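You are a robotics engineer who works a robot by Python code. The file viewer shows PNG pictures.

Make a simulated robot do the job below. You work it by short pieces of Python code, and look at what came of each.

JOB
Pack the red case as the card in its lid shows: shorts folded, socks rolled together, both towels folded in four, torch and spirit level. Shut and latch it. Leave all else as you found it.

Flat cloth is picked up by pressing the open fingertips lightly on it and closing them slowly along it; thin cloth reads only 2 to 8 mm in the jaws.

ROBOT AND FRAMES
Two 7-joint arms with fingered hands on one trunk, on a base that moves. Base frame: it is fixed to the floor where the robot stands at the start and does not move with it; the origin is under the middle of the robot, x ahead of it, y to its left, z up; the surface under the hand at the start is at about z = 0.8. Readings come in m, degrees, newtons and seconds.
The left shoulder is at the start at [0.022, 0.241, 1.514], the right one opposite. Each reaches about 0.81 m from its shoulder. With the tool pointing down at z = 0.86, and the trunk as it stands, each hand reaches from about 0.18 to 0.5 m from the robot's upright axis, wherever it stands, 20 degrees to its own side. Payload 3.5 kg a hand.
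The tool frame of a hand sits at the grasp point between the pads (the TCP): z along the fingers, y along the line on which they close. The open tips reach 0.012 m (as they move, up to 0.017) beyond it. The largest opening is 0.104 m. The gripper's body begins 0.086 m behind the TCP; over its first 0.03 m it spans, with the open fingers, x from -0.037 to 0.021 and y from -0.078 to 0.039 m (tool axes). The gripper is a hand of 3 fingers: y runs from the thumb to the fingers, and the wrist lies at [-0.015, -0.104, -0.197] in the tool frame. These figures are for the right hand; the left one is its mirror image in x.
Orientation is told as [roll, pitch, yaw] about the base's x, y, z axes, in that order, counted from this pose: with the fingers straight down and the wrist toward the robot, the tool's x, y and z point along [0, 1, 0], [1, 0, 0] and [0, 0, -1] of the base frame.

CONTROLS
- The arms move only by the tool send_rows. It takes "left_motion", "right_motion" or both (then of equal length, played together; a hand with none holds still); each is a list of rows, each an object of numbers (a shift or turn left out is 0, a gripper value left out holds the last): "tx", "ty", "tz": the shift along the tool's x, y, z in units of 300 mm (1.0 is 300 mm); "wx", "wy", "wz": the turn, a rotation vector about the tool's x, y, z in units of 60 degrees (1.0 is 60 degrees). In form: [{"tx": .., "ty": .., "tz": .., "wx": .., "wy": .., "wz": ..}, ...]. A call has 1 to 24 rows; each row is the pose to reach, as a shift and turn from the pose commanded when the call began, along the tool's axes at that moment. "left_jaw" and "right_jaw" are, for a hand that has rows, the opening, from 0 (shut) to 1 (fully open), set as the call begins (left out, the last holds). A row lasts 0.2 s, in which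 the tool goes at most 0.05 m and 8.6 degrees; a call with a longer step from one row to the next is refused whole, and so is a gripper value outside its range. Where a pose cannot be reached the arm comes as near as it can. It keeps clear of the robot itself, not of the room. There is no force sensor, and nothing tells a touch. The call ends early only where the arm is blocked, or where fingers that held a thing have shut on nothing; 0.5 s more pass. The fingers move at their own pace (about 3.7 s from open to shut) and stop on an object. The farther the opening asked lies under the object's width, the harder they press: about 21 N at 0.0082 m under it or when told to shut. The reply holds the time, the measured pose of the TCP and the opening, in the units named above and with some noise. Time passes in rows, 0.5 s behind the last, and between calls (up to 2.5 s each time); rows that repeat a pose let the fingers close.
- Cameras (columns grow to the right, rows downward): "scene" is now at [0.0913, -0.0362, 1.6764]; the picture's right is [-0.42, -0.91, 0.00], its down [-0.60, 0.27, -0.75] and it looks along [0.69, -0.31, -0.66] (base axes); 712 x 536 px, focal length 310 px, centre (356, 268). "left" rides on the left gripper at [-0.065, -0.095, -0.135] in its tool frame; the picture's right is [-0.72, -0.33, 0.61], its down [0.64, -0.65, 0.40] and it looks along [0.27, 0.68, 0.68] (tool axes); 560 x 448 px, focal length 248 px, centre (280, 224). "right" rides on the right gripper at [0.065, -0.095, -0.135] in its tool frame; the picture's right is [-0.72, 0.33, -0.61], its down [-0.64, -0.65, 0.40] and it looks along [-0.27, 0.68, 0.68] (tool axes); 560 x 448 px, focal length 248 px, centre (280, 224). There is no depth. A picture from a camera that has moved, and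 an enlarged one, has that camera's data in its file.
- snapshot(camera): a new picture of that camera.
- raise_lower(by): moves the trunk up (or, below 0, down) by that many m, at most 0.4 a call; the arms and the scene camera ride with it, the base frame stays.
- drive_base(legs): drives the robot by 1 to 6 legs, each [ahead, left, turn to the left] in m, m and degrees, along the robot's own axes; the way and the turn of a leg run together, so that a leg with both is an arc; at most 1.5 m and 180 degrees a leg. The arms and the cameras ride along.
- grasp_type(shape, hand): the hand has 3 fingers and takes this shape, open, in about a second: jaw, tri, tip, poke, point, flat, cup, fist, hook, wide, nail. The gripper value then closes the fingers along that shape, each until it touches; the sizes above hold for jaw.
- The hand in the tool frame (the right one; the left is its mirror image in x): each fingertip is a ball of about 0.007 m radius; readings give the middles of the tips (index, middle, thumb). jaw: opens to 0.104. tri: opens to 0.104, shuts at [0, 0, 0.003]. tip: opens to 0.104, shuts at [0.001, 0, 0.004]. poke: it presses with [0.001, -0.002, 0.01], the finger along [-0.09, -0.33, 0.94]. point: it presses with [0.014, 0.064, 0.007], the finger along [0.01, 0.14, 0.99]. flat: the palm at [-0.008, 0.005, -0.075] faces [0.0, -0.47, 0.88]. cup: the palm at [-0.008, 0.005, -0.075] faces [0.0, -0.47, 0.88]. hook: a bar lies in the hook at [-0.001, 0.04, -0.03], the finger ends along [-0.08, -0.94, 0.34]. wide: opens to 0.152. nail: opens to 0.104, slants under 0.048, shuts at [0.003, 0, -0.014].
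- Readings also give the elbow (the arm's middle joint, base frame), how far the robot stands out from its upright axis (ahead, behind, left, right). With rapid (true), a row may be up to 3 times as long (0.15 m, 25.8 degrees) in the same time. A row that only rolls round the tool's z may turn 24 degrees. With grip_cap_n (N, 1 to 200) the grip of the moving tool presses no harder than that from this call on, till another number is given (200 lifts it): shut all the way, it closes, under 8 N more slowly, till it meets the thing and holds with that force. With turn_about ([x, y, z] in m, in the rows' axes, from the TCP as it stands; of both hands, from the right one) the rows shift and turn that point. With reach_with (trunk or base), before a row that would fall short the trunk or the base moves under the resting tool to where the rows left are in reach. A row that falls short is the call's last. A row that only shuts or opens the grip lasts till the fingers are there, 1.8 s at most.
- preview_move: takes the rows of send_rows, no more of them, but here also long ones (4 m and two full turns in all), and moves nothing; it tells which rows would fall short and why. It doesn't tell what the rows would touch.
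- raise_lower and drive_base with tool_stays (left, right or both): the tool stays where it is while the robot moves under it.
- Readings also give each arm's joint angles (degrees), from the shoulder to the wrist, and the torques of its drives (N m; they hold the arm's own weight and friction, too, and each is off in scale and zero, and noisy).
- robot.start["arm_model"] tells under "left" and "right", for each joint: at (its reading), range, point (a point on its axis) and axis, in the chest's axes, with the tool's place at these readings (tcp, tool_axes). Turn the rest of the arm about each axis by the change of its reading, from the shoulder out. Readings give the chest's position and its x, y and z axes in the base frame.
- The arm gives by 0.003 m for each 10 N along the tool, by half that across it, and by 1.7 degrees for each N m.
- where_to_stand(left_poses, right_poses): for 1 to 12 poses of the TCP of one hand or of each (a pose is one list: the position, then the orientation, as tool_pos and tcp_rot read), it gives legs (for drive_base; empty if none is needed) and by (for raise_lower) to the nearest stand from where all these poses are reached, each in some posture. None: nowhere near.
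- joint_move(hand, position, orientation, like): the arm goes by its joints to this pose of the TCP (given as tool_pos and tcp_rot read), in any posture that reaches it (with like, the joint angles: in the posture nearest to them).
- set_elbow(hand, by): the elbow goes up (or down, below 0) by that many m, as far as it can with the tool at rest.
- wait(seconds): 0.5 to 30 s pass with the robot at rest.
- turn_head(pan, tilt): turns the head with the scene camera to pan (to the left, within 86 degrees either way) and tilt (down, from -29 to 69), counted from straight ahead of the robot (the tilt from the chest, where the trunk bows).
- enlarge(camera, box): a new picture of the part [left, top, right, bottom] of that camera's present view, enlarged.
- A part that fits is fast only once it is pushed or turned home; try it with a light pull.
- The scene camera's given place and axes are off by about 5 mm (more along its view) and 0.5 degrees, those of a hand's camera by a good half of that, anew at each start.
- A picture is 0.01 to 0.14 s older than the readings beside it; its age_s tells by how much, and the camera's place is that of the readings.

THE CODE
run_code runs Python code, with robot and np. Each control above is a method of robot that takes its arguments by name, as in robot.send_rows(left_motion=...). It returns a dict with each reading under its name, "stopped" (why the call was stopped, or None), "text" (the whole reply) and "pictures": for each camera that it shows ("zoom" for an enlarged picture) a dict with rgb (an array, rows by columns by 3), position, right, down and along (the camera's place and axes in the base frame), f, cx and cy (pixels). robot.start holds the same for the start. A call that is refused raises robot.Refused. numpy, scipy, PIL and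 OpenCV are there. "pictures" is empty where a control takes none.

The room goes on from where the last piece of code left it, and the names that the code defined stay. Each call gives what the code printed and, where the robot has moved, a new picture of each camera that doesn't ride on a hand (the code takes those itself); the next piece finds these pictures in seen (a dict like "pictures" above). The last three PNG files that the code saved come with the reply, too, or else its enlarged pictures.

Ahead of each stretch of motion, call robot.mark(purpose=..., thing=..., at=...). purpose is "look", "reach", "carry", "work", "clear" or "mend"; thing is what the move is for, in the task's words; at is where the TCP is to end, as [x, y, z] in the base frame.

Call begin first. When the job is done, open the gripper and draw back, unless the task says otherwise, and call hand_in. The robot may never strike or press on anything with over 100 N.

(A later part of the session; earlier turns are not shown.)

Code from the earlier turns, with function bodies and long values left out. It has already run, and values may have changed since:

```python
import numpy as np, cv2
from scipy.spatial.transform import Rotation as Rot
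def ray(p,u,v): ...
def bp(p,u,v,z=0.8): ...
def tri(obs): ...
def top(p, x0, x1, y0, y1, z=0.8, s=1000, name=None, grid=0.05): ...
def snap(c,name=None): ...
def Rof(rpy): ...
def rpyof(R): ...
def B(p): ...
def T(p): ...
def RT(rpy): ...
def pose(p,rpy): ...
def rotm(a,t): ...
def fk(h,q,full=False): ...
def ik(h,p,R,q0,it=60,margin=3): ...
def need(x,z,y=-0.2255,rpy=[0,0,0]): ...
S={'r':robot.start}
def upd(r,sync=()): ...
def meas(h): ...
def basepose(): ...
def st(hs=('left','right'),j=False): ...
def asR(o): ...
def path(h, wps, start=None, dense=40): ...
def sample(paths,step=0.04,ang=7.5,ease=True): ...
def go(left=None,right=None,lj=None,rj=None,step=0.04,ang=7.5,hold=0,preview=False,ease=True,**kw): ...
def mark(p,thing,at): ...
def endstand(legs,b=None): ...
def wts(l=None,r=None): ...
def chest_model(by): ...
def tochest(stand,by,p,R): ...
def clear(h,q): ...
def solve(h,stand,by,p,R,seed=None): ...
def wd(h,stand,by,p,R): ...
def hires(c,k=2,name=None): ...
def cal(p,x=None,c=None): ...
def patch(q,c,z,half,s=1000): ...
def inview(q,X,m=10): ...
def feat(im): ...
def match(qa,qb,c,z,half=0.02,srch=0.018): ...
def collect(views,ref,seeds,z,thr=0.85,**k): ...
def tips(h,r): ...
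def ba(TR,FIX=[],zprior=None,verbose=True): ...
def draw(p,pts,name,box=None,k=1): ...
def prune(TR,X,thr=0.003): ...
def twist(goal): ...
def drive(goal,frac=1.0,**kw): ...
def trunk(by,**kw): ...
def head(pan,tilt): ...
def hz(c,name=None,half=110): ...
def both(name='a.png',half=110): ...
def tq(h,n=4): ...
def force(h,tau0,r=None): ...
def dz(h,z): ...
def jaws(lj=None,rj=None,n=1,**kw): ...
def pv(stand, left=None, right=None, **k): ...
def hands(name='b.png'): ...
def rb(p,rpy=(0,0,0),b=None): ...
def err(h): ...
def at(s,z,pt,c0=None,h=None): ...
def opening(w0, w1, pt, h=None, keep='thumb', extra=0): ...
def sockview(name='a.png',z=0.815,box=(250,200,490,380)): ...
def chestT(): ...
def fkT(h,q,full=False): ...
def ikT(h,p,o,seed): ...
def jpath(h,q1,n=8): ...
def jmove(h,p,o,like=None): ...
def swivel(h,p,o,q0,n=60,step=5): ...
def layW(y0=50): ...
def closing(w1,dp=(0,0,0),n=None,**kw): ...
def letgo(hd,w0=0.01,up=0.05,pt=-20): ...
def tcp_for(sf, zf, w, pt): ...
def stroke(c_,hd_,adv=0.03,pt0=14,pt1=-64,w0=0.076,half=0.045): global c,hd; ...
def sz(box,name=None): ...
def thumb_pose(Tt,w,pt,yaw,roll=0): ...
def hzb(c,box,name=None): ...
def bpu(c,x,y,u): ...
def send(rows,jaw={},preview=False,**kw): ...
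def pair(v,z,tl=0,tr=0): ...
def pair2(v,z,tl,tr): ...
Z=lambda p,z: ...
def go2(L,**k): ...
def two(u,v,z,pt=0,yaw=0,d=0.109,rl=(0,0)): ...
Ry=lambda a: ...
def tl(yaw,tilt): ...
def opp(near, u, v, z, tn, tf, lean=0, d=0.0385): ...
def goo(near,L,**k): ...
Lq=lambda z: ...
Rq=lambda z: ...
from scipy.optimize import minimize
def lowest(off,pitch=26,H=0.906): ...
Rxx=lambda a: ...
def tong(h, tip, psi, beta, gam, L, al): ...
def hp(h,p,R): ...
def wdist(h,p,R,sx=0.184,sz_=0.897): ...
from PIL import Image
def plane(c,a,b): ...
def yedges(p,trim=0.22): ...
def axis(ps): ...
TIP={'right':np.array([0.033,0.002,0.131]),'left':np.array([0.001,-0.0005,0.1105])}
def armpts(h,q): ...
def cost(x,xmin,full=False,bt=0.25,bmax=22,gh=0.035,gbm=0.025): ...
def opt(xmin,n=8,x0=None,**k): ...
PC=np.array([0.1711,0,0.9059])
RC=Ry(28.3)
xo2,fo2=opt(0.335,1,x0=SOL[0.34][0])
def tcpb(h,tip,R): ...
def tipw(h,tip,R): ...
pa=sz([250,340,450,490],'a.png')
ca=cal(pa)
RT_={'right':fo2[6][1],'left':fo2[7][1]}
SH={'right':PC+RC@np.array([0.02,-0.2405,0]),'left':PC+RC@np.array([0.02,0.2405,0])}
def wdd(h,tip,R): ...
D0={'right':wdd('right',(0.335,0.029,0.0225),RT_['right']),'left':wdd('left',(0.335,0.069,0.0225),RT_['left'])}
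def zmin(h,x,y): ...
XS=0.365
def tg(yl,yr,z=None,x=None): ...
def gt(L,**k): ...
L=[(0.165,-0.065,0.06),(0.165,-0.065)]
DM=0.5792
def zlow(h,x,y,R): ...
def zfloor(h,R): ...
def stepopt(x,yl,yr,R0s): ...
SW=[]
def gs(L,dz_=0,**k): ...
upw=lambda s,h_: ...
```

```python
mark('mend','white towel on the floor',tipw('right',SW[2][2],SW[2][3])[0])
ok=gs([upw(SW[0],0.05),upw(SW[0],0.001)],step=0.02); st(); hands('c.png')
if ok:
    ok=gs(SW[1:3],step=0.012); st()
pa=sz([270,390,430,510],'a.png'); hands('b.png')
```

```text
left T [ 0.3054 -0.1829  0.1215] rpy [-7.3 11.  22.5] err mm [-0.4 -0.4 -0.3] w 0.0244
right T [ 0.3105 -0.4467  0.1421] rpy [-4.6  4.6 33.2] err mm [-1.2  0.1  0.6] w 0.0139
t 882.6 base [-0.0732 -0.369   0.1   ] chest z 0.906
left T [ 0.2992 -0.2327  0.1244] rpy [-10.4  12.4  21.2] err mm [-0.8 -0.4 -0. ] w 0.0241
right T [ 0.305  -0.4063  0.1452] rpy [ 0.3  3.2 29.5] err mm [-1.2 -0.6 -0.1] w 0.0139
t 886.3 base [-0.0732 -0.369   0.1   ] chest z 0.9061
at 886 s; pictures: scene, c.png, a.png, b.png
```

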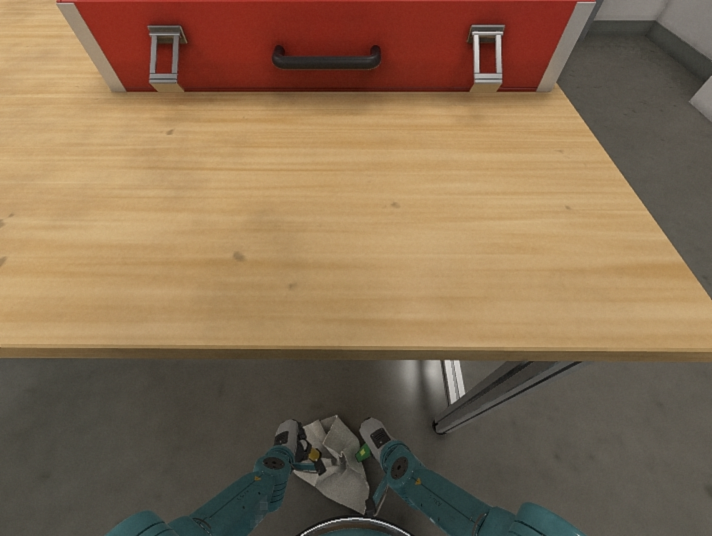

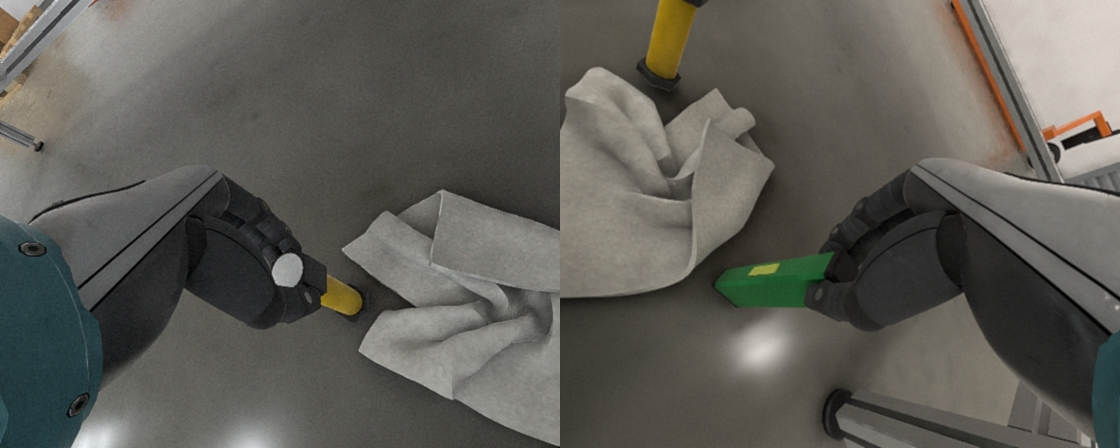

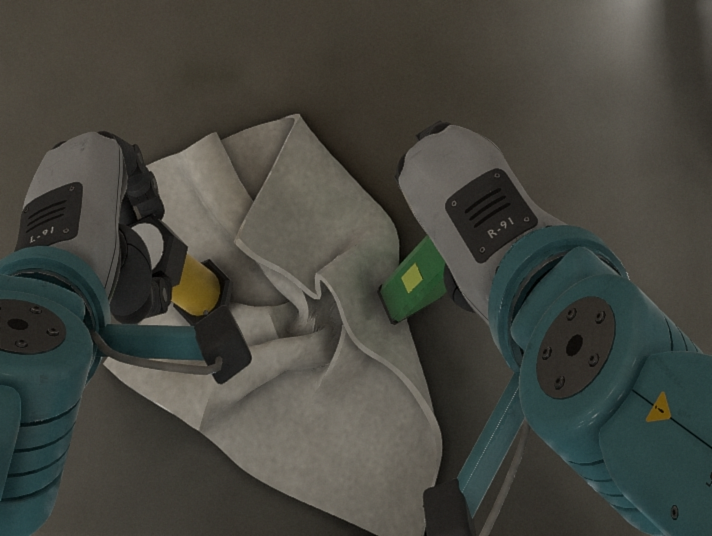

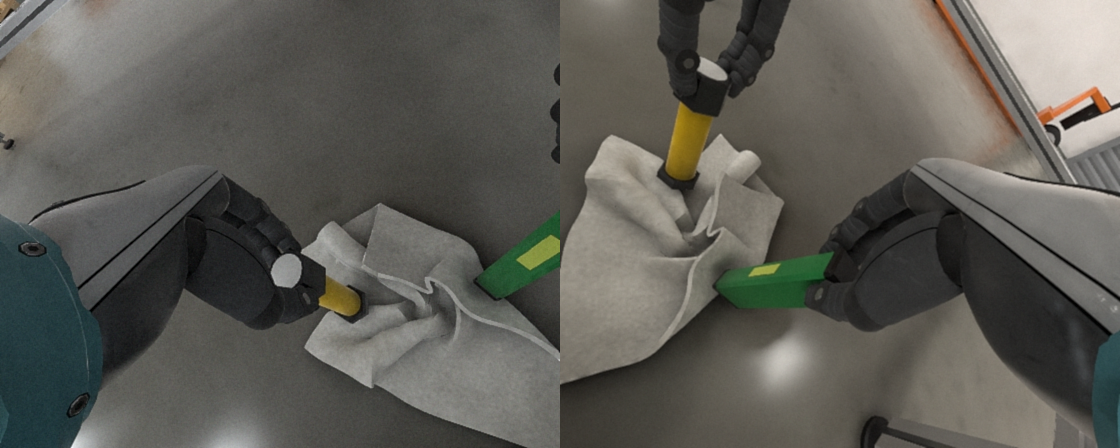

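```python
SW2=[]
for x,yl,yr in[(0.363,0.095,0.005),(0.365,0.08,0.02),(0.365,0.072,0.028)]:
    zl,zr,Rl,Rr,gap,gb=stepopt(x,yl,yr,RT_); SW2.append(((x,yl,zl),Rl,(x,yr,zr),Rr))
    print(x,yl,yr,round(zl,4),round(zr,4),np.round(rpyof(Rl)),np.round(rpyof(Rr)),round(gap,3),round(gb,3))
t=gs(SW2,preview=True,step=0.01); print(t)
if 'every row' in t:
    ok=gs(SW2[:2],step=0.008); st()
pa=sz([295,410,385,490],'a.png'); pl=hzb('left',[280,180,520,372],'b.png'); pr=hzb('right',[40,130,280,322],'c.png')
```

```text
0.363 0.095 0.005 0.0215 0.0196 [-11.  12.  21.] [ 0.  2. 31.] 0.058 0.027
0.365 0.08 0.02 0.0245 0.0242 [-12.  13.  20.] [ 0.  0. 32.] 0.037 0.027
0.365 0.072 0.028 0.0262 0.0267 [-14.  13.  20.] [ 2. -0. 31.] 0.036 0.029
every row is in reach
left T [ 0.3057 -0.2593  0.1306] rpy [-12.1  12.6  20.6] err mm [-0.7  0.1  0.5] w 0.0241
right T [ 0.3075 -0.3774  0.1553] rpy [ 0.3  0.2 32. ] err mm [-0.8  0.4  0.3] w 0.0139
t 888.0 base [-0.0732 -0.369   0.1   ] chest z 0.9065
at 888 s; pictures: scene, a.png, b.png, c.png
```

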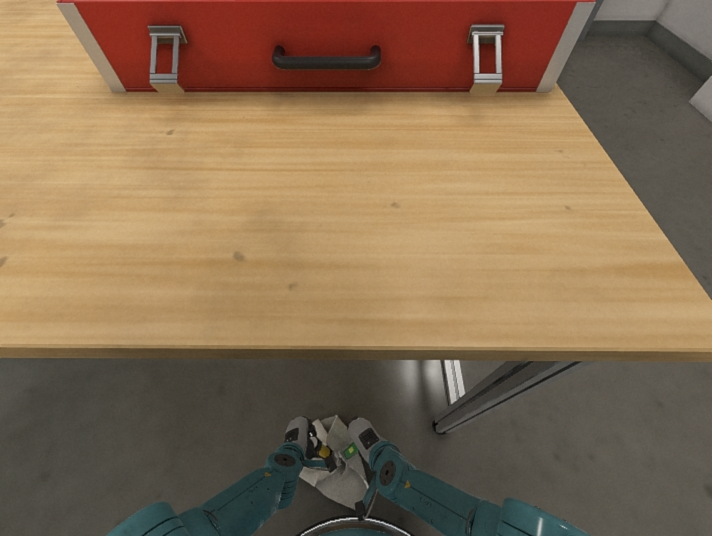

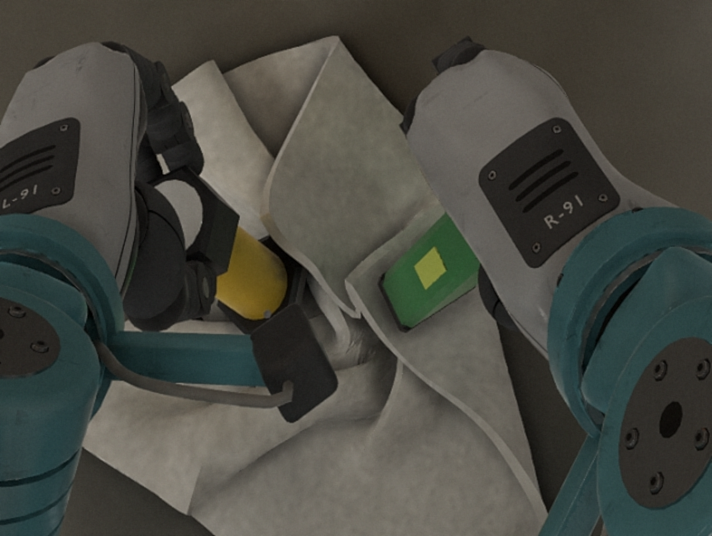

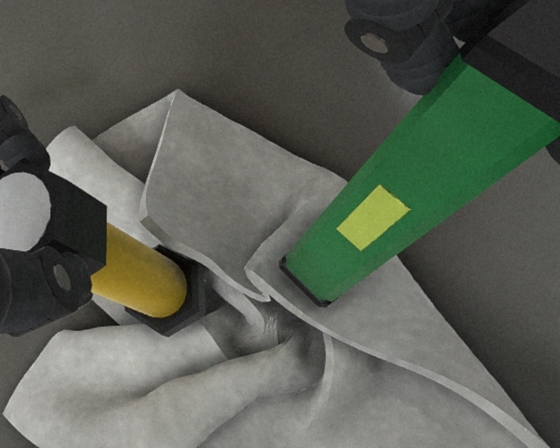

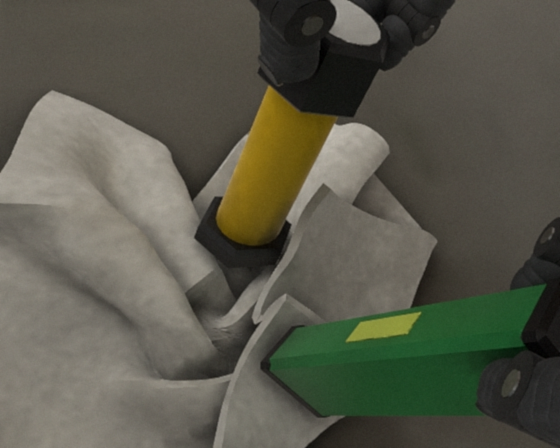

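```python
ca,cl,cr=cal(pa),cal(pl),cal(pr)
for n_,a in[('apex',[(cl,247,272),(cr,286,296),(ca,346,281)]),('valley',[(cl,268,298),(cr,254,320),(ca,357,314)]),('corner',[(cl,141,215),(cr,324,184),(ca,264,210)]),('far',[(cl,178,91),(cr,437,240),(ca,337,37)]),('lev far',[(cl,282,258),(cr,301,326),(ca,381,279)]),('lev near',[(cl,327,306),(cr,263,365),(ca,405,332)])]:
    print(n_,tri(a))
for h in('left','right'):
    p,R=meas(h); print(h,p+R@TIP[h])
```

```text
apex (array([ 0.2906, -0.3185,  0.0394]), [array([ 1.6, -0.1]), array([-1. , -0.4]), array([-0.7, -1. ])])
valley (array([ 0.2797, -0.323 ,  0.0301]), [array([-0. ,  2.7]), array([2. , 0.8]), array([-0.7, -1.3])])
corner (array([ 0.3128, -0.285 ,  0.0668]), [array([1.3, 2.9]), array([3.5, 1.3]), array([-2.8, -0.2])])
far (array([ 0.3836, -0.3092,  0.0189]), [array([ 0.2, -1. ]), array([-0.4,  0.3]), array([-0.6,  0.5])])
lev far (array([ 0.2926, -0.3324,  0.038 ]), [array([2.5, 3.8]), array([ 0.4, -0.2]), array([-1. , -3.9])])
lev near (array([ 0.2738, -0.3425,  0.0383]), [array([1.5, 2.5]), array([0.7, 1.1]), array([-1.8, -2.4])])
left [ 0.2909 -0.2885  0.0251]
right [ 0.2909 -0.348   0.0245]
at 888 s; pictures: none, as the robot has not moved
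```

```python
def mk(x,yl,yr,dzl=0,dzr=0):
    zl,zr,Rl,Rr,gap,gb=stepopt(x,yl,yr,RT_); print(x,yl,yr,round(zl,4),round(zr,4),np.round(rpyof(Rl)),np.round(rpyof(Rr)),round(gap,3),round(gb,3))
    return ((x,yl,zl+dzl),Rl,(x,yr,zr+dzr),Rr)
SW3=[mk(0.368,0.118,-0.02,0.008,0.02),mk(0.39,0.122,-0.045,0.008,0.012),mk(0.39,0.122,-0.04),mk(0.39,0.10,0.0),mk(0.39,0.081,0.021),mk(0.39,0.069,0.033)]
t=gs(SW3,preview=True,step=0.015); print(t)
if 'every row' in t:
    ok=gs(SW3[:5],step=0.012); st()
pa=sz([295,400,385,480],'a.png'); pl=hzb('left',[280,180,520,372],'b.png'); pr=hzb('right',[40,130,280,322],'c.png')
```

```text
0.368 0.118 -0.02 0.019 0.014 [-10.  12.  21.] [-1.  2. 30.] 0.087 0.027
0.39 0.122 -0.045 0.0232 0.0127 [-10.  10.  22.] [-4.  1. 31.] 0.109 0.035
0.39 0.122 -0.04 0.0232 0.0138 [-10.  10.  21.] [-3.  1. 31.] 0.106 0.035
0.39 0.1 0.0 0.0265 0.0239 [-12.  11.  21.] [-1. -0. 31.] 0.065 0.038
0.39 0.081 0.021 0.0298 0.0299 [-13.  11.  21.] [-0. -1. 32.] 0.038 0.041
0.39 0.069 0.033 0.0324 0.0338 [-15.  12.  21.] [ 2. -2. 30.] 0.036 0.045
every row is in reach
left T [ 0.3277 -0.2588  0.1358] rpy [-12.3  11.4  21. ] err mm [-0.9 -0.6  0.1] w 0.0241
right T [ 0.3291 -0.3773  0.1611] rpy [-0.7 -1.1 31.5] err mm [-0.6 -0.2 -0. ] w 0.0134
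t 891.0 base [-0.0732 -0.369   0.1   ] chest z 0.9061
at 891 s; pictures: scene, a.png, b.png, c.png
```

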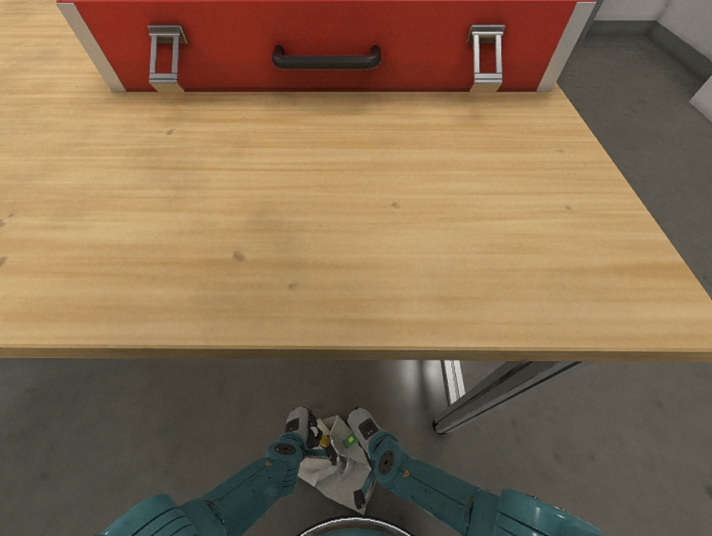

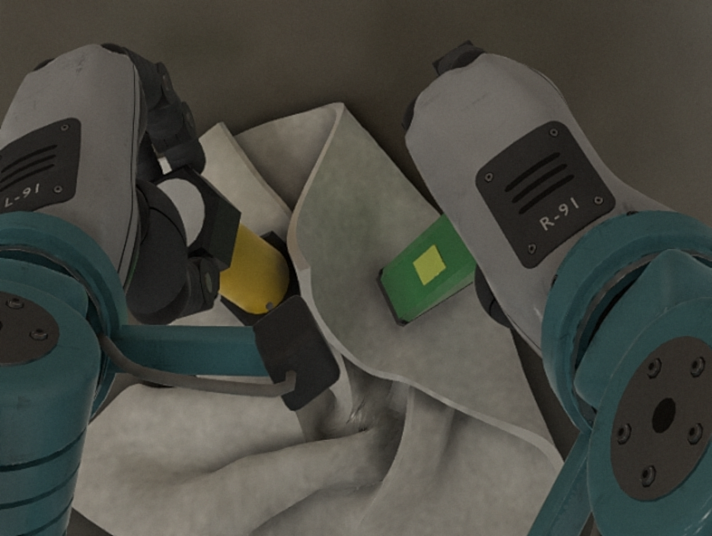

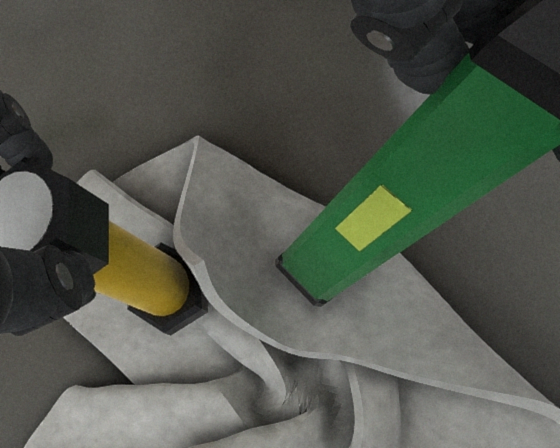

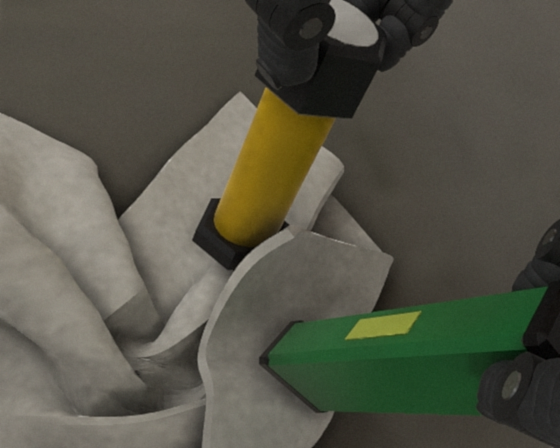

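```python
ca,cl,cr=cal(pa),cal(pl),cal(pr)
def inhand(h,c,x,y,zt):
    o,d=ray(c,x,y); p,R=meas(h); o2=T(o) if False else None
    P1,P2=bp(c,x,y,0.0),bp(c,x,y,0.1); a,b=R.T@(P1-p),R.T@(P2-p); return a+(b-a)*(zt-a[2])/(b[2]-a[2])
print('torch vertex',inhand('left',cl,172,334,0.1104),'was [0.0101,-0.0163]')
print('level corner',inhand('right',cr,260,362,0.1253),'was [0.0496,-0.0088]', inhand('right',cr,318,411,0.1375),'was [0.0162,-0.0087]')
for n_,a in[('lev far',[(cl,277,262),(cr,297,322),(ca,378,278)]),('lev near',[(cl,322,306),(cr,260,361),(ca,402,324)]),('corner',[(cl,198,263),(cr,293,233),(ca,304,270)]),('tv near',[(cl,172,334),(cr,193,236)]),('tv right',[(cl,207,305),(cr,231,269)])]:
    X,e_=tri(a); print(n_,X,np.round(e_,1).tolist(),[ (meas(h)[1].T@(X-meas(h)[0])).round(4) for h in('left','right')])
```

```text
torch vertex [ 0.013  -0.0159  0.1104] was [0.0101,-0.0163]
level corner [ 0.0485 -0.0065  0.1253] was [0.0496,-0.0088] [ 0.0161 -0.0059  0.1375] was [0.0162,-0.0087]
lev far [ 0.3166 -0.3302  0.0437] [[3.8, 2.4], [-0.9, -0.4], [-1.9, -3.7]] [array([-0.0405, -0.0171,  0.1085]), array([0.0481, 0.0116, 0.1171])]
lev near [ 0.2995 -0.3405  0.0411] [[0.9, 1.4], [1.2, 1.4], [-2.0, -0.9]] [array([-0.0425, -0.0358,  0.1156]), array([ 0.0483, -0.0083,  0.1193])]
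corner [ 0.3159 -0.3021  0.0739] [[2.8, 1.5], [-0.7, -0.8], [-1.1, -2.3]] [array([-0.0213, -0.0138,  0.0721]), array([0.072 , 0.0263, 0.0868])]
tv near [ 0.2957 -0.2826  0.0365] [[-1.0, 1.4], [1.8, 0.8]] [array([ 0.0119, -0.018 ,  0.1048]), array([0.0997, 0.0186, 0.1237])]
tv right [ 0.3057 -0.2985  0.0318] [[-0.8, 1.2], [1.5, 0.7]] [array([-0.0053, -0.0135,  0.1126]), array([0.081 , 0.0187, 0.1287])]
at 891 s; pictures: none, as the robot has not moved
```

```python
TIP['left']=np.array([0.004,-0.0003,0.1105]); TIP['right']=np.array([0.0323,0.003,0.131])
RLb,RRb=Rof([-16.5,11,21]),Rof([3,-2,29])
def pinch(C,dl,Rg=np.eye(3)):
    # C: contact point, base-relative; dl: overlap; Rg: common turn of both hands
    n_=Rg@np.array([np.cos(np.radians(115)),np.sin(np.radians(115)),0]); Rl,Rr=Rg@RLb,Rg@RRb; C=np.array(C,float)
    tr=C-Rr@np.array([0.939,0,-0.343])*0.0178+n_*dl/2; tl_=C-Rl@np.array([-0.018,0,-0.005])-n_*dl/2
    return (tl_,Rl,tr,Rr)
s=pinch((0.391,0.047,0.0435),0.004)
print(s[0],s[2],wdd('left',s[0],s[1]),wdd('right',s[2],s[3]))
a,ra=hp('left',tcpb('left',s[0],s[1]),s[1]); b,rb_=hp('right',tcpb('right',s[2],s[3]),s[3]); print((np.linalg.norm(a[:,None]-b[None],axis=2)-ra[:,None]-rb_[None]).min())
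L=[pinch((0.391,0.047,0.0425),-0.015),pinch((0.391,0.047,0.0435),0.004)]
t=gs(L+[pinch((0.38,0.047,0.15),0.010)],preview=True,step=0.01); print(t)
if 'every row' in t:
    ok=gs(L,step=0.005); st(j=True)
pa=sz([295,400,385,480],'a.png'); pl=hzb('left',[280,180,520,372],'b.png'); pr=hzb('right',[40,130,280,322],'c.png')
```

```text
[0.3844 0.0593 0.0338] [0.3983 0.0346 0.0365] 0.5786397696310783 0.578945063394518
0.02258565724922537
every row is in reach
left T [ 0.3202 -0.2757  0.1387] rpy [-16.6  10.9  20.9] err mm [-0.4  0.3 -0.1] w 0.0241
   q [31.5, -1.8, -46.9, 25.3, -74.1, -18.7, 144.3] tq [2.95, -3.39, 0.19, 2.95, -0.19, 0.04, 0.02] elbow [ 0.153  -0.1583  0.598 ]
right T [ 0.3364 -0.3711  0.1654] rpy [ 3.  -2.  29.2] err mm [-1.1  0.4 -0.1] w 0.0134
   q [40.0, -3.9, -80.2, 25.8, -75.0, -18.5, 124.6] tq [6.04, -6.53, 0.17, 3.32, -0.1, -0.26, 0.1] elbow [ 0.1843 -0.56    0.605 ]
t 892.7 base [-0.0732 -0.369   0.1   ] chest z 0.9063
at 893 s; pictures: scene, a.png, b.png, c.png
```

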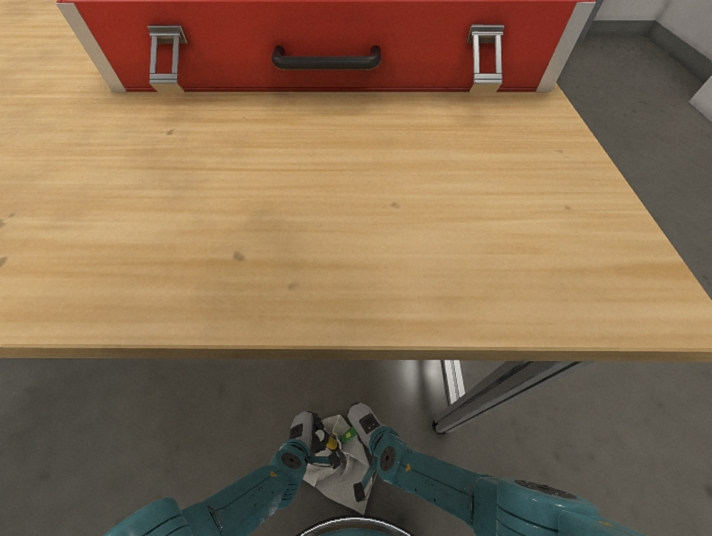

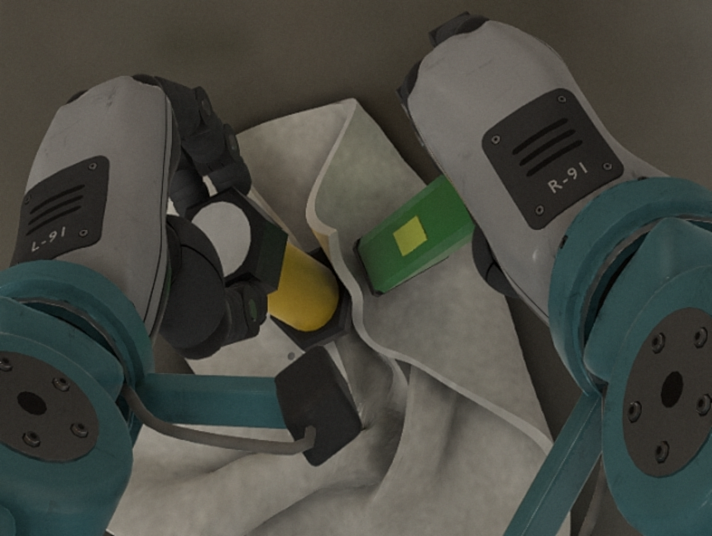

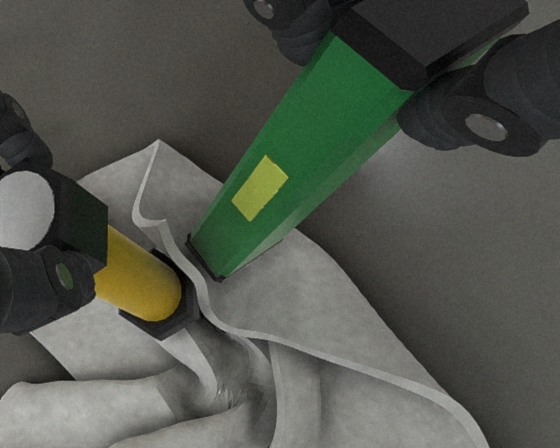

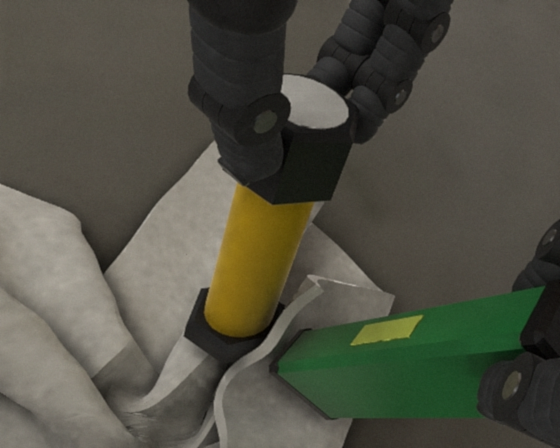

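```python
L=[pinch((0.385,0.047,0.12),0.005),pinch((0.385,0.04,0.28),0.006),pinch((0.39,0.03,0.42),0.007)]
t=gs(L,preview=True,step=0.02); print(t)
if 'every row' in t:
    mark('mend','white towel',tipw('right',L[-1][2],L[-1][3])[0])
    ok=gs(L[:1],step=0.015); pl=hzb('left',[280,180,520,372],'b.png'); pr=hzb('right',[40,130,280,322],'c.png'); st(j=True)
```

```text
every row is in reach
left T [ 0.3139 -0.2764  0.2157] rpy [-16.5  11.   20.9] err mm [-0.9 -0.   0.4] w 0.0244
   q [16.8, 12.3, -44.8, 71.9, -32.3, -35.7, 97.1] tq [1.56, -1.29, 0.1, 4.38, -0.3, 0.55, 0.09] elbow [ 0.0767 -0.0833  0.6   ]
right T [ 0.3307 -0.3715  0.242 ] rpy [ 3.  -2.  29.3] err mm [-0.6 -0.4  0. ] w 0.0134
   q [37.2, 14.8, -78.8, 70.9, -30.4, -34.7, 75.3] tq [5.22, -4.19, 1.41, 5.71, -0.23, 0.35, 0.12] elbow [ 0.1701 -0.6582  0.603 ]
t 894.5 base [-0.0732 -0.369   0.1   ] chest z 0.9063
at 895 s; pictures: scene, b.png, c.png
```

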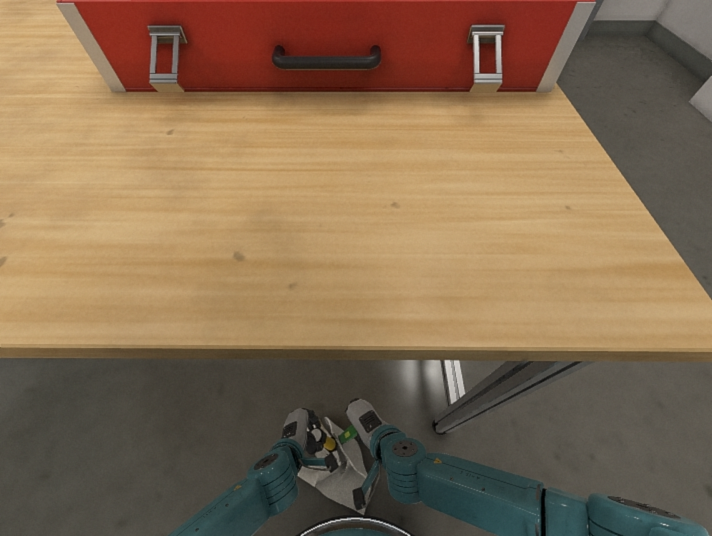

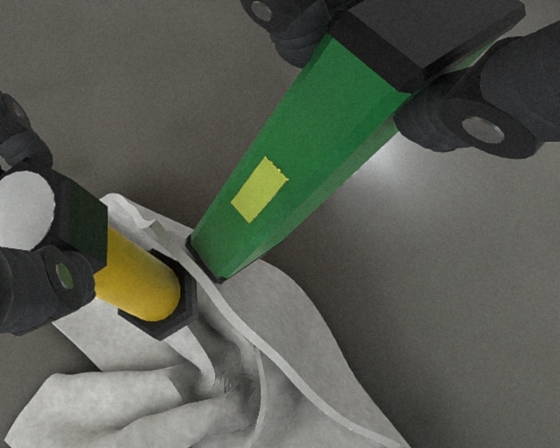

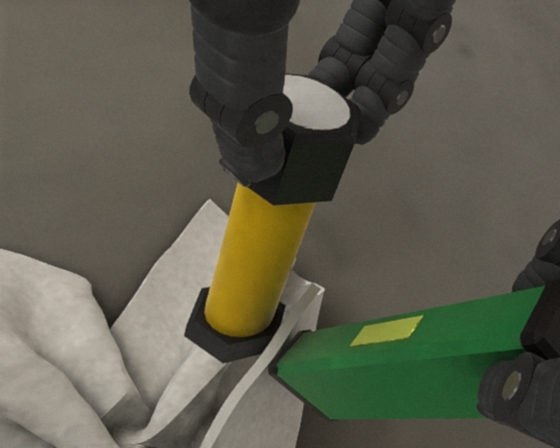

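```python
ok=gs(L[1:],step=0.025); st(j=True)
pl=hzb('left',[280,180,560,404],'b.png'); pr=hzb('right',[0,130,320,386],'c.png')
```

```text
left T [ 0.3198 -0.2944  0.5154] rpy [-16.6  11.   20.9] err mm [-0.5 -0.1  0.1] w 0.025
   q [15.2, 18.5, -47.5, 141.3, -18.0, -96.3, 72.6] tq [1.96, -1.17, 0.3, 5.18, -0.23, 0.64, 0.02] elbow [ 0.0689 -0.052   0.607 ]
right T [ 0.3348 -0.3871  0.5427] rpy [ 3.  -2.  29.3] err mm [-1.1  0.   0.7] w 0.0132
   q [49.7, 28.1, -73.8, 139.8, 0.2, -90.1, 53.0] tq [7.07, -0.81, 3.15, 5.9, -0.3, 0.55, 0.08] elbow [ 0.2284 -0.7264  0.64  ]
t 898.0 base [-0.0732 -0.369   0.1   ] chest z 0.9061
at 898 s; pictures: scene, b.png, c.png
```

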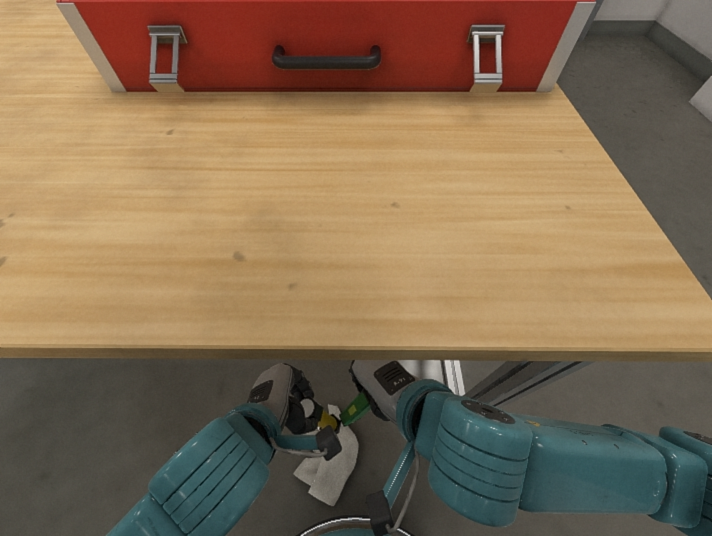

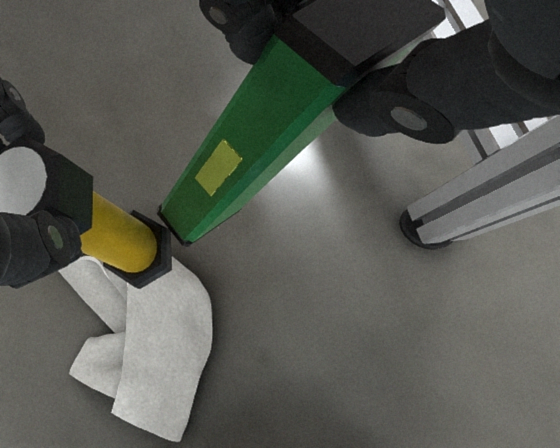

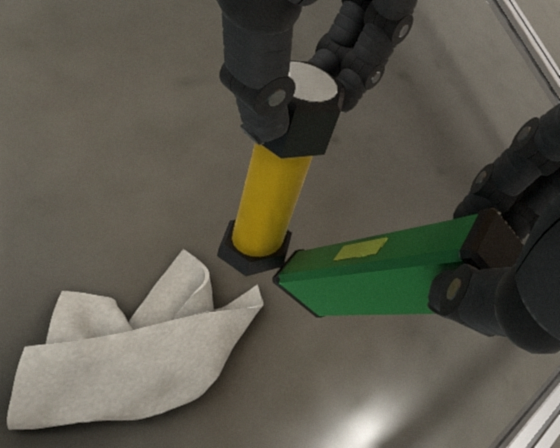

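```python
pl_a=hzb('left',[300,270,400,350]); pr_a=hzb('right',[110,240,210,320])
ok=gs([pinch((0.39,0.03,0.36),-0.05)],step=0.02); st()
pl_b=hzb('left',[300,270,400,350]); pr_b=hzb('right',[110,240,210,320])
Image.fromarray(np.vstack([np.hstack([pl_a['rgb'],pr_a['rgb']]),np.hstack([pl_b['rgb'],pr_b['rgb']])])).save('a.png')
print(S['r']['left_fingertips'],S['r']['right_fingertips'])
pl=hzb('left',[260,240,460,448],'b.png'); pr=hzb('right',[0,200,240,420],'c.png')
```

```text
left T [ 0.3075 -0.2692  0.4553] rpy [-16.7  11.   20.8] err mm [-0.6 -0.7 -0. ] w 0.025
right T [ 0.3475 -0.4136  0.4819] rpy [ 3.1 -2.  29.2] err mm [-0.6 -0.5 -0.1] w 0.0132
t 899.5 base [-0.0732 -0.369   0.1   ] chest z 0.9058
[[-0.0063, 0.0181, 0.0036], [0.0105, 0.0205, 0.0044], [0.0001, -0.0233, 0.0028]] [[0.0073, 0.0128, 0.004], [-0.0099, 0.0131, 0.0037], [0.0015, -0.0181, 0.0039]]
at 899 s; pictures: scene, a.png, b.png, c.png
```

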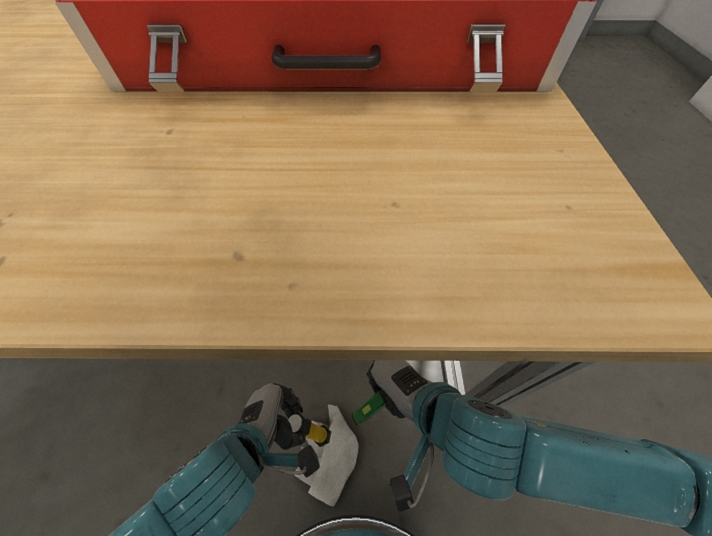

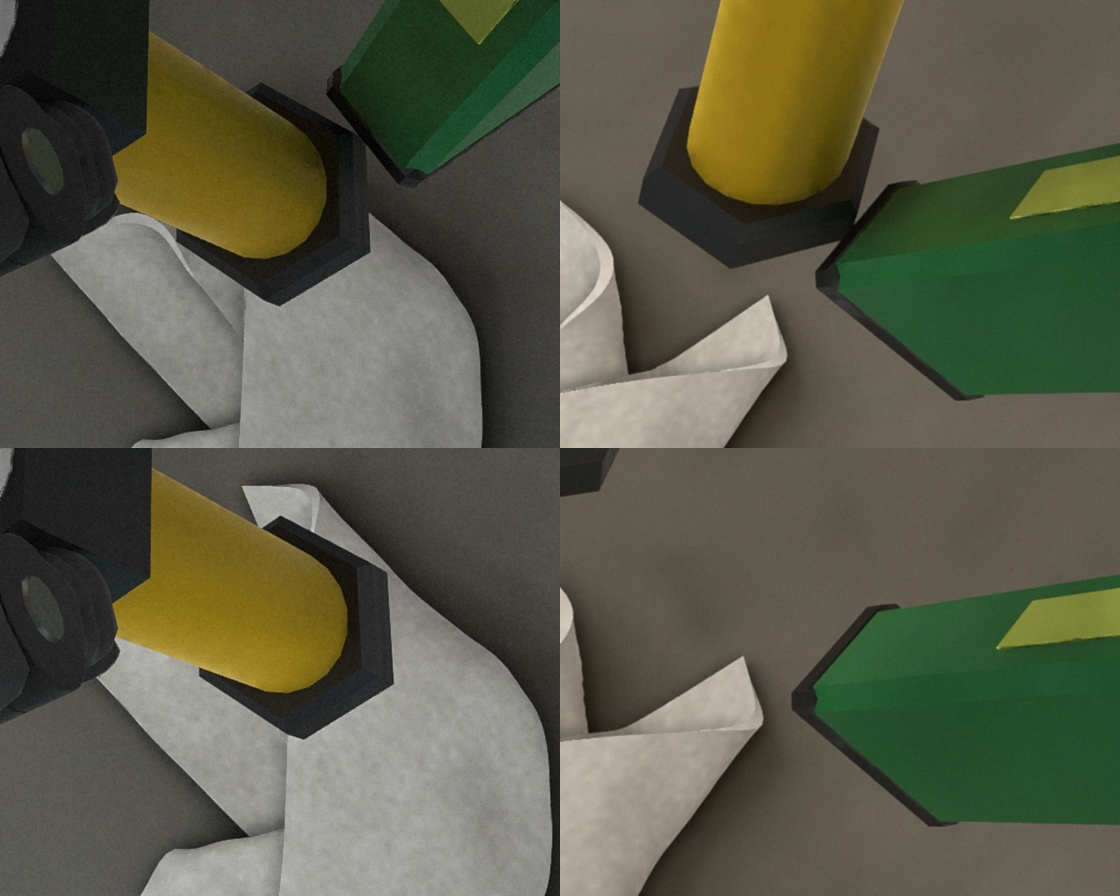

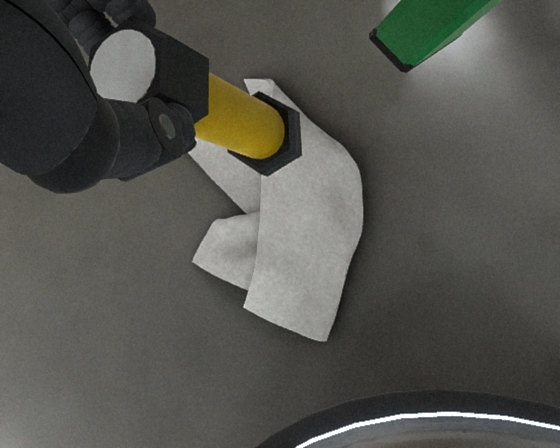

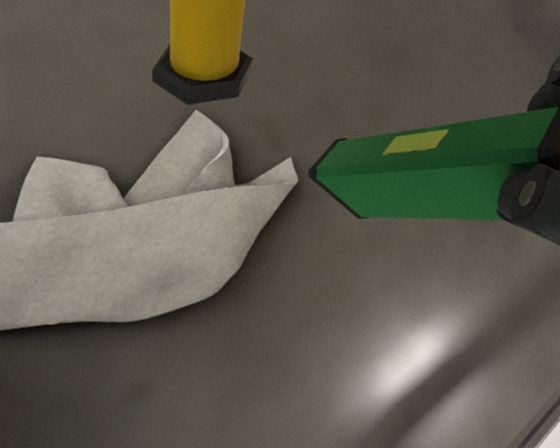

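```python
pl=hzb('left',[300,255,440,415],'b.png'); pr=hzb('right',[-0,230,160,380],'c.png'); pa=sz([280,395,390,515],'a.png')
```

```text
at 899 s; pictures: b.png, c.png, a.png
```

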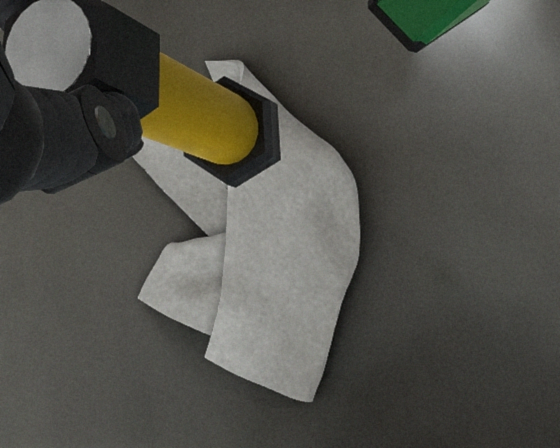

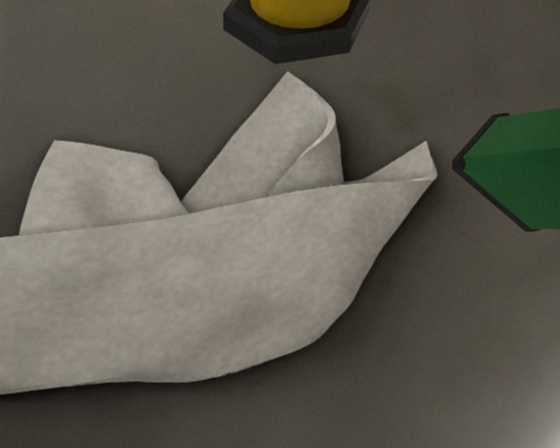

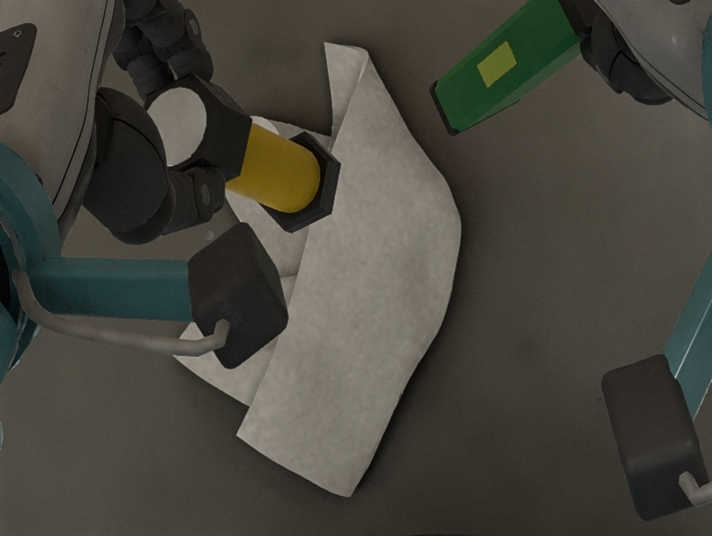

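```python
ca,cl,cr=cal(pa),cal(pl),cal(pr)
for n_,a in[('far corner',[(cl,206,61),(cr,426,141),(ca,325,42)]),('far tip',[(cl,241,62),(cr,436,176),(ca,366,51)]),('near corner',[(cl,205,357),(ca,237,435)]),('near tip',[(cl,311,401),(ca,349,496)]),('lobe corner',[(cl,138,297),(cr,54,141),(ca,173,356)]),('lobe2',[(cl,168,243),(cr,153,157)])]:
    X,e_=tri(a); print(n_,X,np.round(e_,1).tolist())
# the top layer's left edge: line from two views
o1,n1=plane(cl,(227,200),(218,310)); o2,n2=plane(cr,(10,237),(340,184))
for uu in(0.22,0.25,0.28,0.31,0.34):
    # solve v,z
    M=np.array([n1[1:],n2[1:]]); rhs=np.array([n1@o1-n1[0]*uu,n2@o2-n2[0]*uu]); print(uu,np.linalg.solve(M,rhs))
print('right outline',[bp(ca,x,y,0.015).round(3) for x,y in[(410,130),(450,185),(461,235),(445,320),(405,390)]])
print('right outline',[bp(cr,x,y,0.012).round(3) for x,y in[(375,260),(320,338),(190,381),(50,388)]])
print('lobe far',bp(cr,288,72,0.01),bp(cr,333,120,0.025),bp(cr,183,203,0.01))
```

```text
far corner [ 0.4142 -0.2811  0.0229] [[0.6, 0.1], [-1.3, -0.3], [0.2, -1.3]]
far tip [ 0.4075 -0.3093  0.0314] [[0.7, -0.2], [-1.7, -0.1], [0.1, -1.3]]
near corner [ 0.1978 -0.2367 -0.0349] [[-0.5, 0.2], [0.7, -0.2]]
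near tip [ 0.1708 -0.309  -0.013 ] [[-0.8, 1.0], [1.3, -1.2]]
lobe corner [ 0.2408 -0.1992  0.0142] [[1.1, 2.4], [-4.0, 1.4], [-0.6, -6.7]]
lobe2 [ 0.2784 -0.2273  0.0158] [[0.0, -0.1], [-0.2, 0.0]]
0.22 [-0.2574  0.0539]
0.25 [-0.2654  0.0525]
0.28 [-0.2735  0.051 ]
0.31 [-0.2815  0.0495]
0.34 [-0.2896  0.0481]
right outline [array([ 0.362, -0.339,  0.015]), array([ 0.331, -0.366,  0.015]), array([ 0.303, -0.373,  0.015]), array([ 0.258, -0.364,  0.015]), array([ 0.223, -0.341,  0.015])]
right outline [array([ 0.36 , -0.343,  0.012]), array([ 0.317, -0.372,  0.012]), array([ 0.257, -0.359,  0.012]), array([ 0.209, -0.329,  0.012])]
lobe far [ 0.3592 -0.1966  0.01  ] [ 0.3682 -0.2446  0.025 ] [ 0.2834 -0.2594  0.01  ]
at 899 s; pictures: none, as the robot has not moved
```

```python
def pin2(C,dl,Rl,Rr,dzr=0.0):
    n_=np.array([np.cos(np.radians(115)),np.sin(np.radians(115)),0]); C=np.array(C,float)
    tr=C-Rr@np.array([0.939,0,-0.343])*0.0178+n_*dl/2+[0,0,dzr]; tl_=C-Rl@np.array([-0.018,0,-0.005])-n_*dl/2
    return (tl_,Rl,tr,Rr)
def gaps(s):
    a,ra=hp('left',tcpb('left',s[0],s[1]),s[1]); b,rb_=hp('right',tcpb('right',s[2],s[3]),s[3])
    P=np.vstack([a,b]); r_=np.r_[ra,rb_]
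    return (np.linalg.norm(a[:,None]-b[None],axis=2)-ra[:,None]-rb_[None]).min(),(np.hypot(np.maximum(np.hypot(P[:,0],P[:,1])-0.24,0),np.maximum(P[:,2]-0.25,0))-r_).min()
def popt(x,y,dl,gmin=0.024):
    def ev(w,full=False):
        Rl=Rof([-16.5+w[0],11+w[1],21+w[4]]); Rr=Rof([3+w[2],-2+w[3],29+w[5]])
        s=pin2((x,y,0),dl,Rl,Rr)
        zl=max(zlow('left',s[0][0],s[0][1],Rl),zfloor('left',Rl))-s[0][2]; zr=max(zlow('right',s[2][0],s[2][1],Rr),zfloor('right',Rr))-s[2][2]
        s=pin2((x,y,zl),dl,Rl,Rr,zr-zl); g,gb=gaps(s)
        if full: return s,zl,zr,g,gb
        return zl+zr+2*max(0,zr-zl-0.002)+300*max(0,gmin-g)**2+300*max(0,0.027-gb)**2+1e-5*w[:4]@w[:4]+1e-4*w[4:]@w[4:]
    r=minimize(ev,np.zeros(6),method='Nelder-Mead',options={'maxiter':1500,'xatol':0.05,'fatol':1e-5,'initial_simplex':np.vstack([np.zeros(6),4*np.eye(6)])})
    s,zl,zr,g,gb=ev(r.x,True); print(dl,'z',round(zl,4),round(zr,4),s[0].round(3),s[2].round(3),np.round(rpyof(s[1])),np.round(rpyof(s[3])),round(g,3),round(gb,3)); return s
SW4=[mk(0.335,0.175,-0.05),mk(0.338,0.14,-0.025)]+[popt(0.345,0.047,d_) for d_ in(-0.075,-0.045,-0.02,-0.005,0.008,0.02)]
print(gs([upw(SW4[0],0.15),upw(SW4[0],0.05)]+SW4,preview=True,step=0.03))
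```

```text
0.335 0.175 -0.05 0.0069 0.0093 [-7. 12. 23.] [-1.  9. 34.] 0.135 0.027
0.338 0.14 -0.025 0.0107 0.0095 [-9. 13. 21.] [-0.  8. 33.] 0.091 0.027
-0.075 z 0.0224 0.0244 [0.321 0.096 0.014] [ 0.369 -0.002  0.019] [-11.  13.  21.] [-1.  2. 29.] 0.035 0.027
-0.045 z 0.0253 0.0273 [0.328 0.082 0.017] [0.362 0.012 0.021] [-10.  15.  21.] [ 0.  2. 29.] 0.024 0.027
-0.02 z 0.0286 0.0299 [0.333 0.071 0.02 ] [0.357 0.023 0.023] [-11.  16.  21.] [ 1.  1. 29.] 0.024 0.027
-0.005 z 0.0307 0.0319 [0.336 0.064 0.022] [0.354 0.03  0.025] [-12.  15.  21.] [ 3.  1. 29.] 0.024 0.027
0.008 z 0.0332 0.0335 [0.339 0.058 0.024] [0.351 0.036 0.026] [-14.  15.  21.] [ 4.  1. 29.] 0.024 0.027
0.02 z 0.0355 0.0354 [0.341 0.052 0.026] [0.349 0.042 0.028] [-16.  15.  21.] [ 5.  0. 29.] 0.024 0.027
every row is in reach
at 899 s; pictures: scene
```

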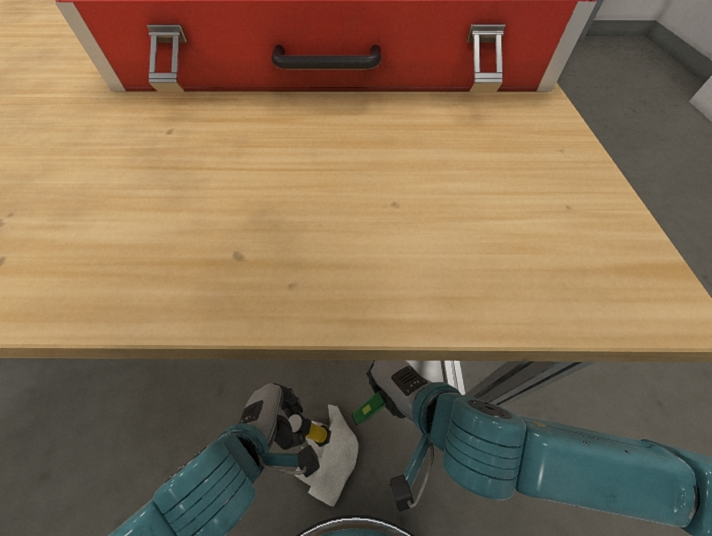

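```python
mark('mend','white towel on the floor',tipw('right',SW4[4][2],SW4[4][3])[0])
ok=gs([upw(SW4[0],0.12),upw(SW4[0],0.03)],step=0.035)
ok=ok and gs(SW4[:5],step=0.012); st()
pa=sz([295,420,385,500],'a.png'); pl=hzb('left',[280,210,520,402],'b.png'); pr=hzb('right',[40,160,280,352],'c.png')
```

```text
left T [ 0.2797 -0.2712  0.126 ] rpy [-11.1  15.6  21.3] err mm [-0.7 -0.7  0.4] w 0.025
right T [ 0.2997 -0.3758  0.1543] rpy [ 1.1  1.4 28.9] err mm [-1.4 -0.3  0.5] w 0.0132
t 905.2 base [-0.0732 -0.369   0.1   ] chest z 0.9066
at 905 s; pictures: scene, a.png, b.png, c.png
```

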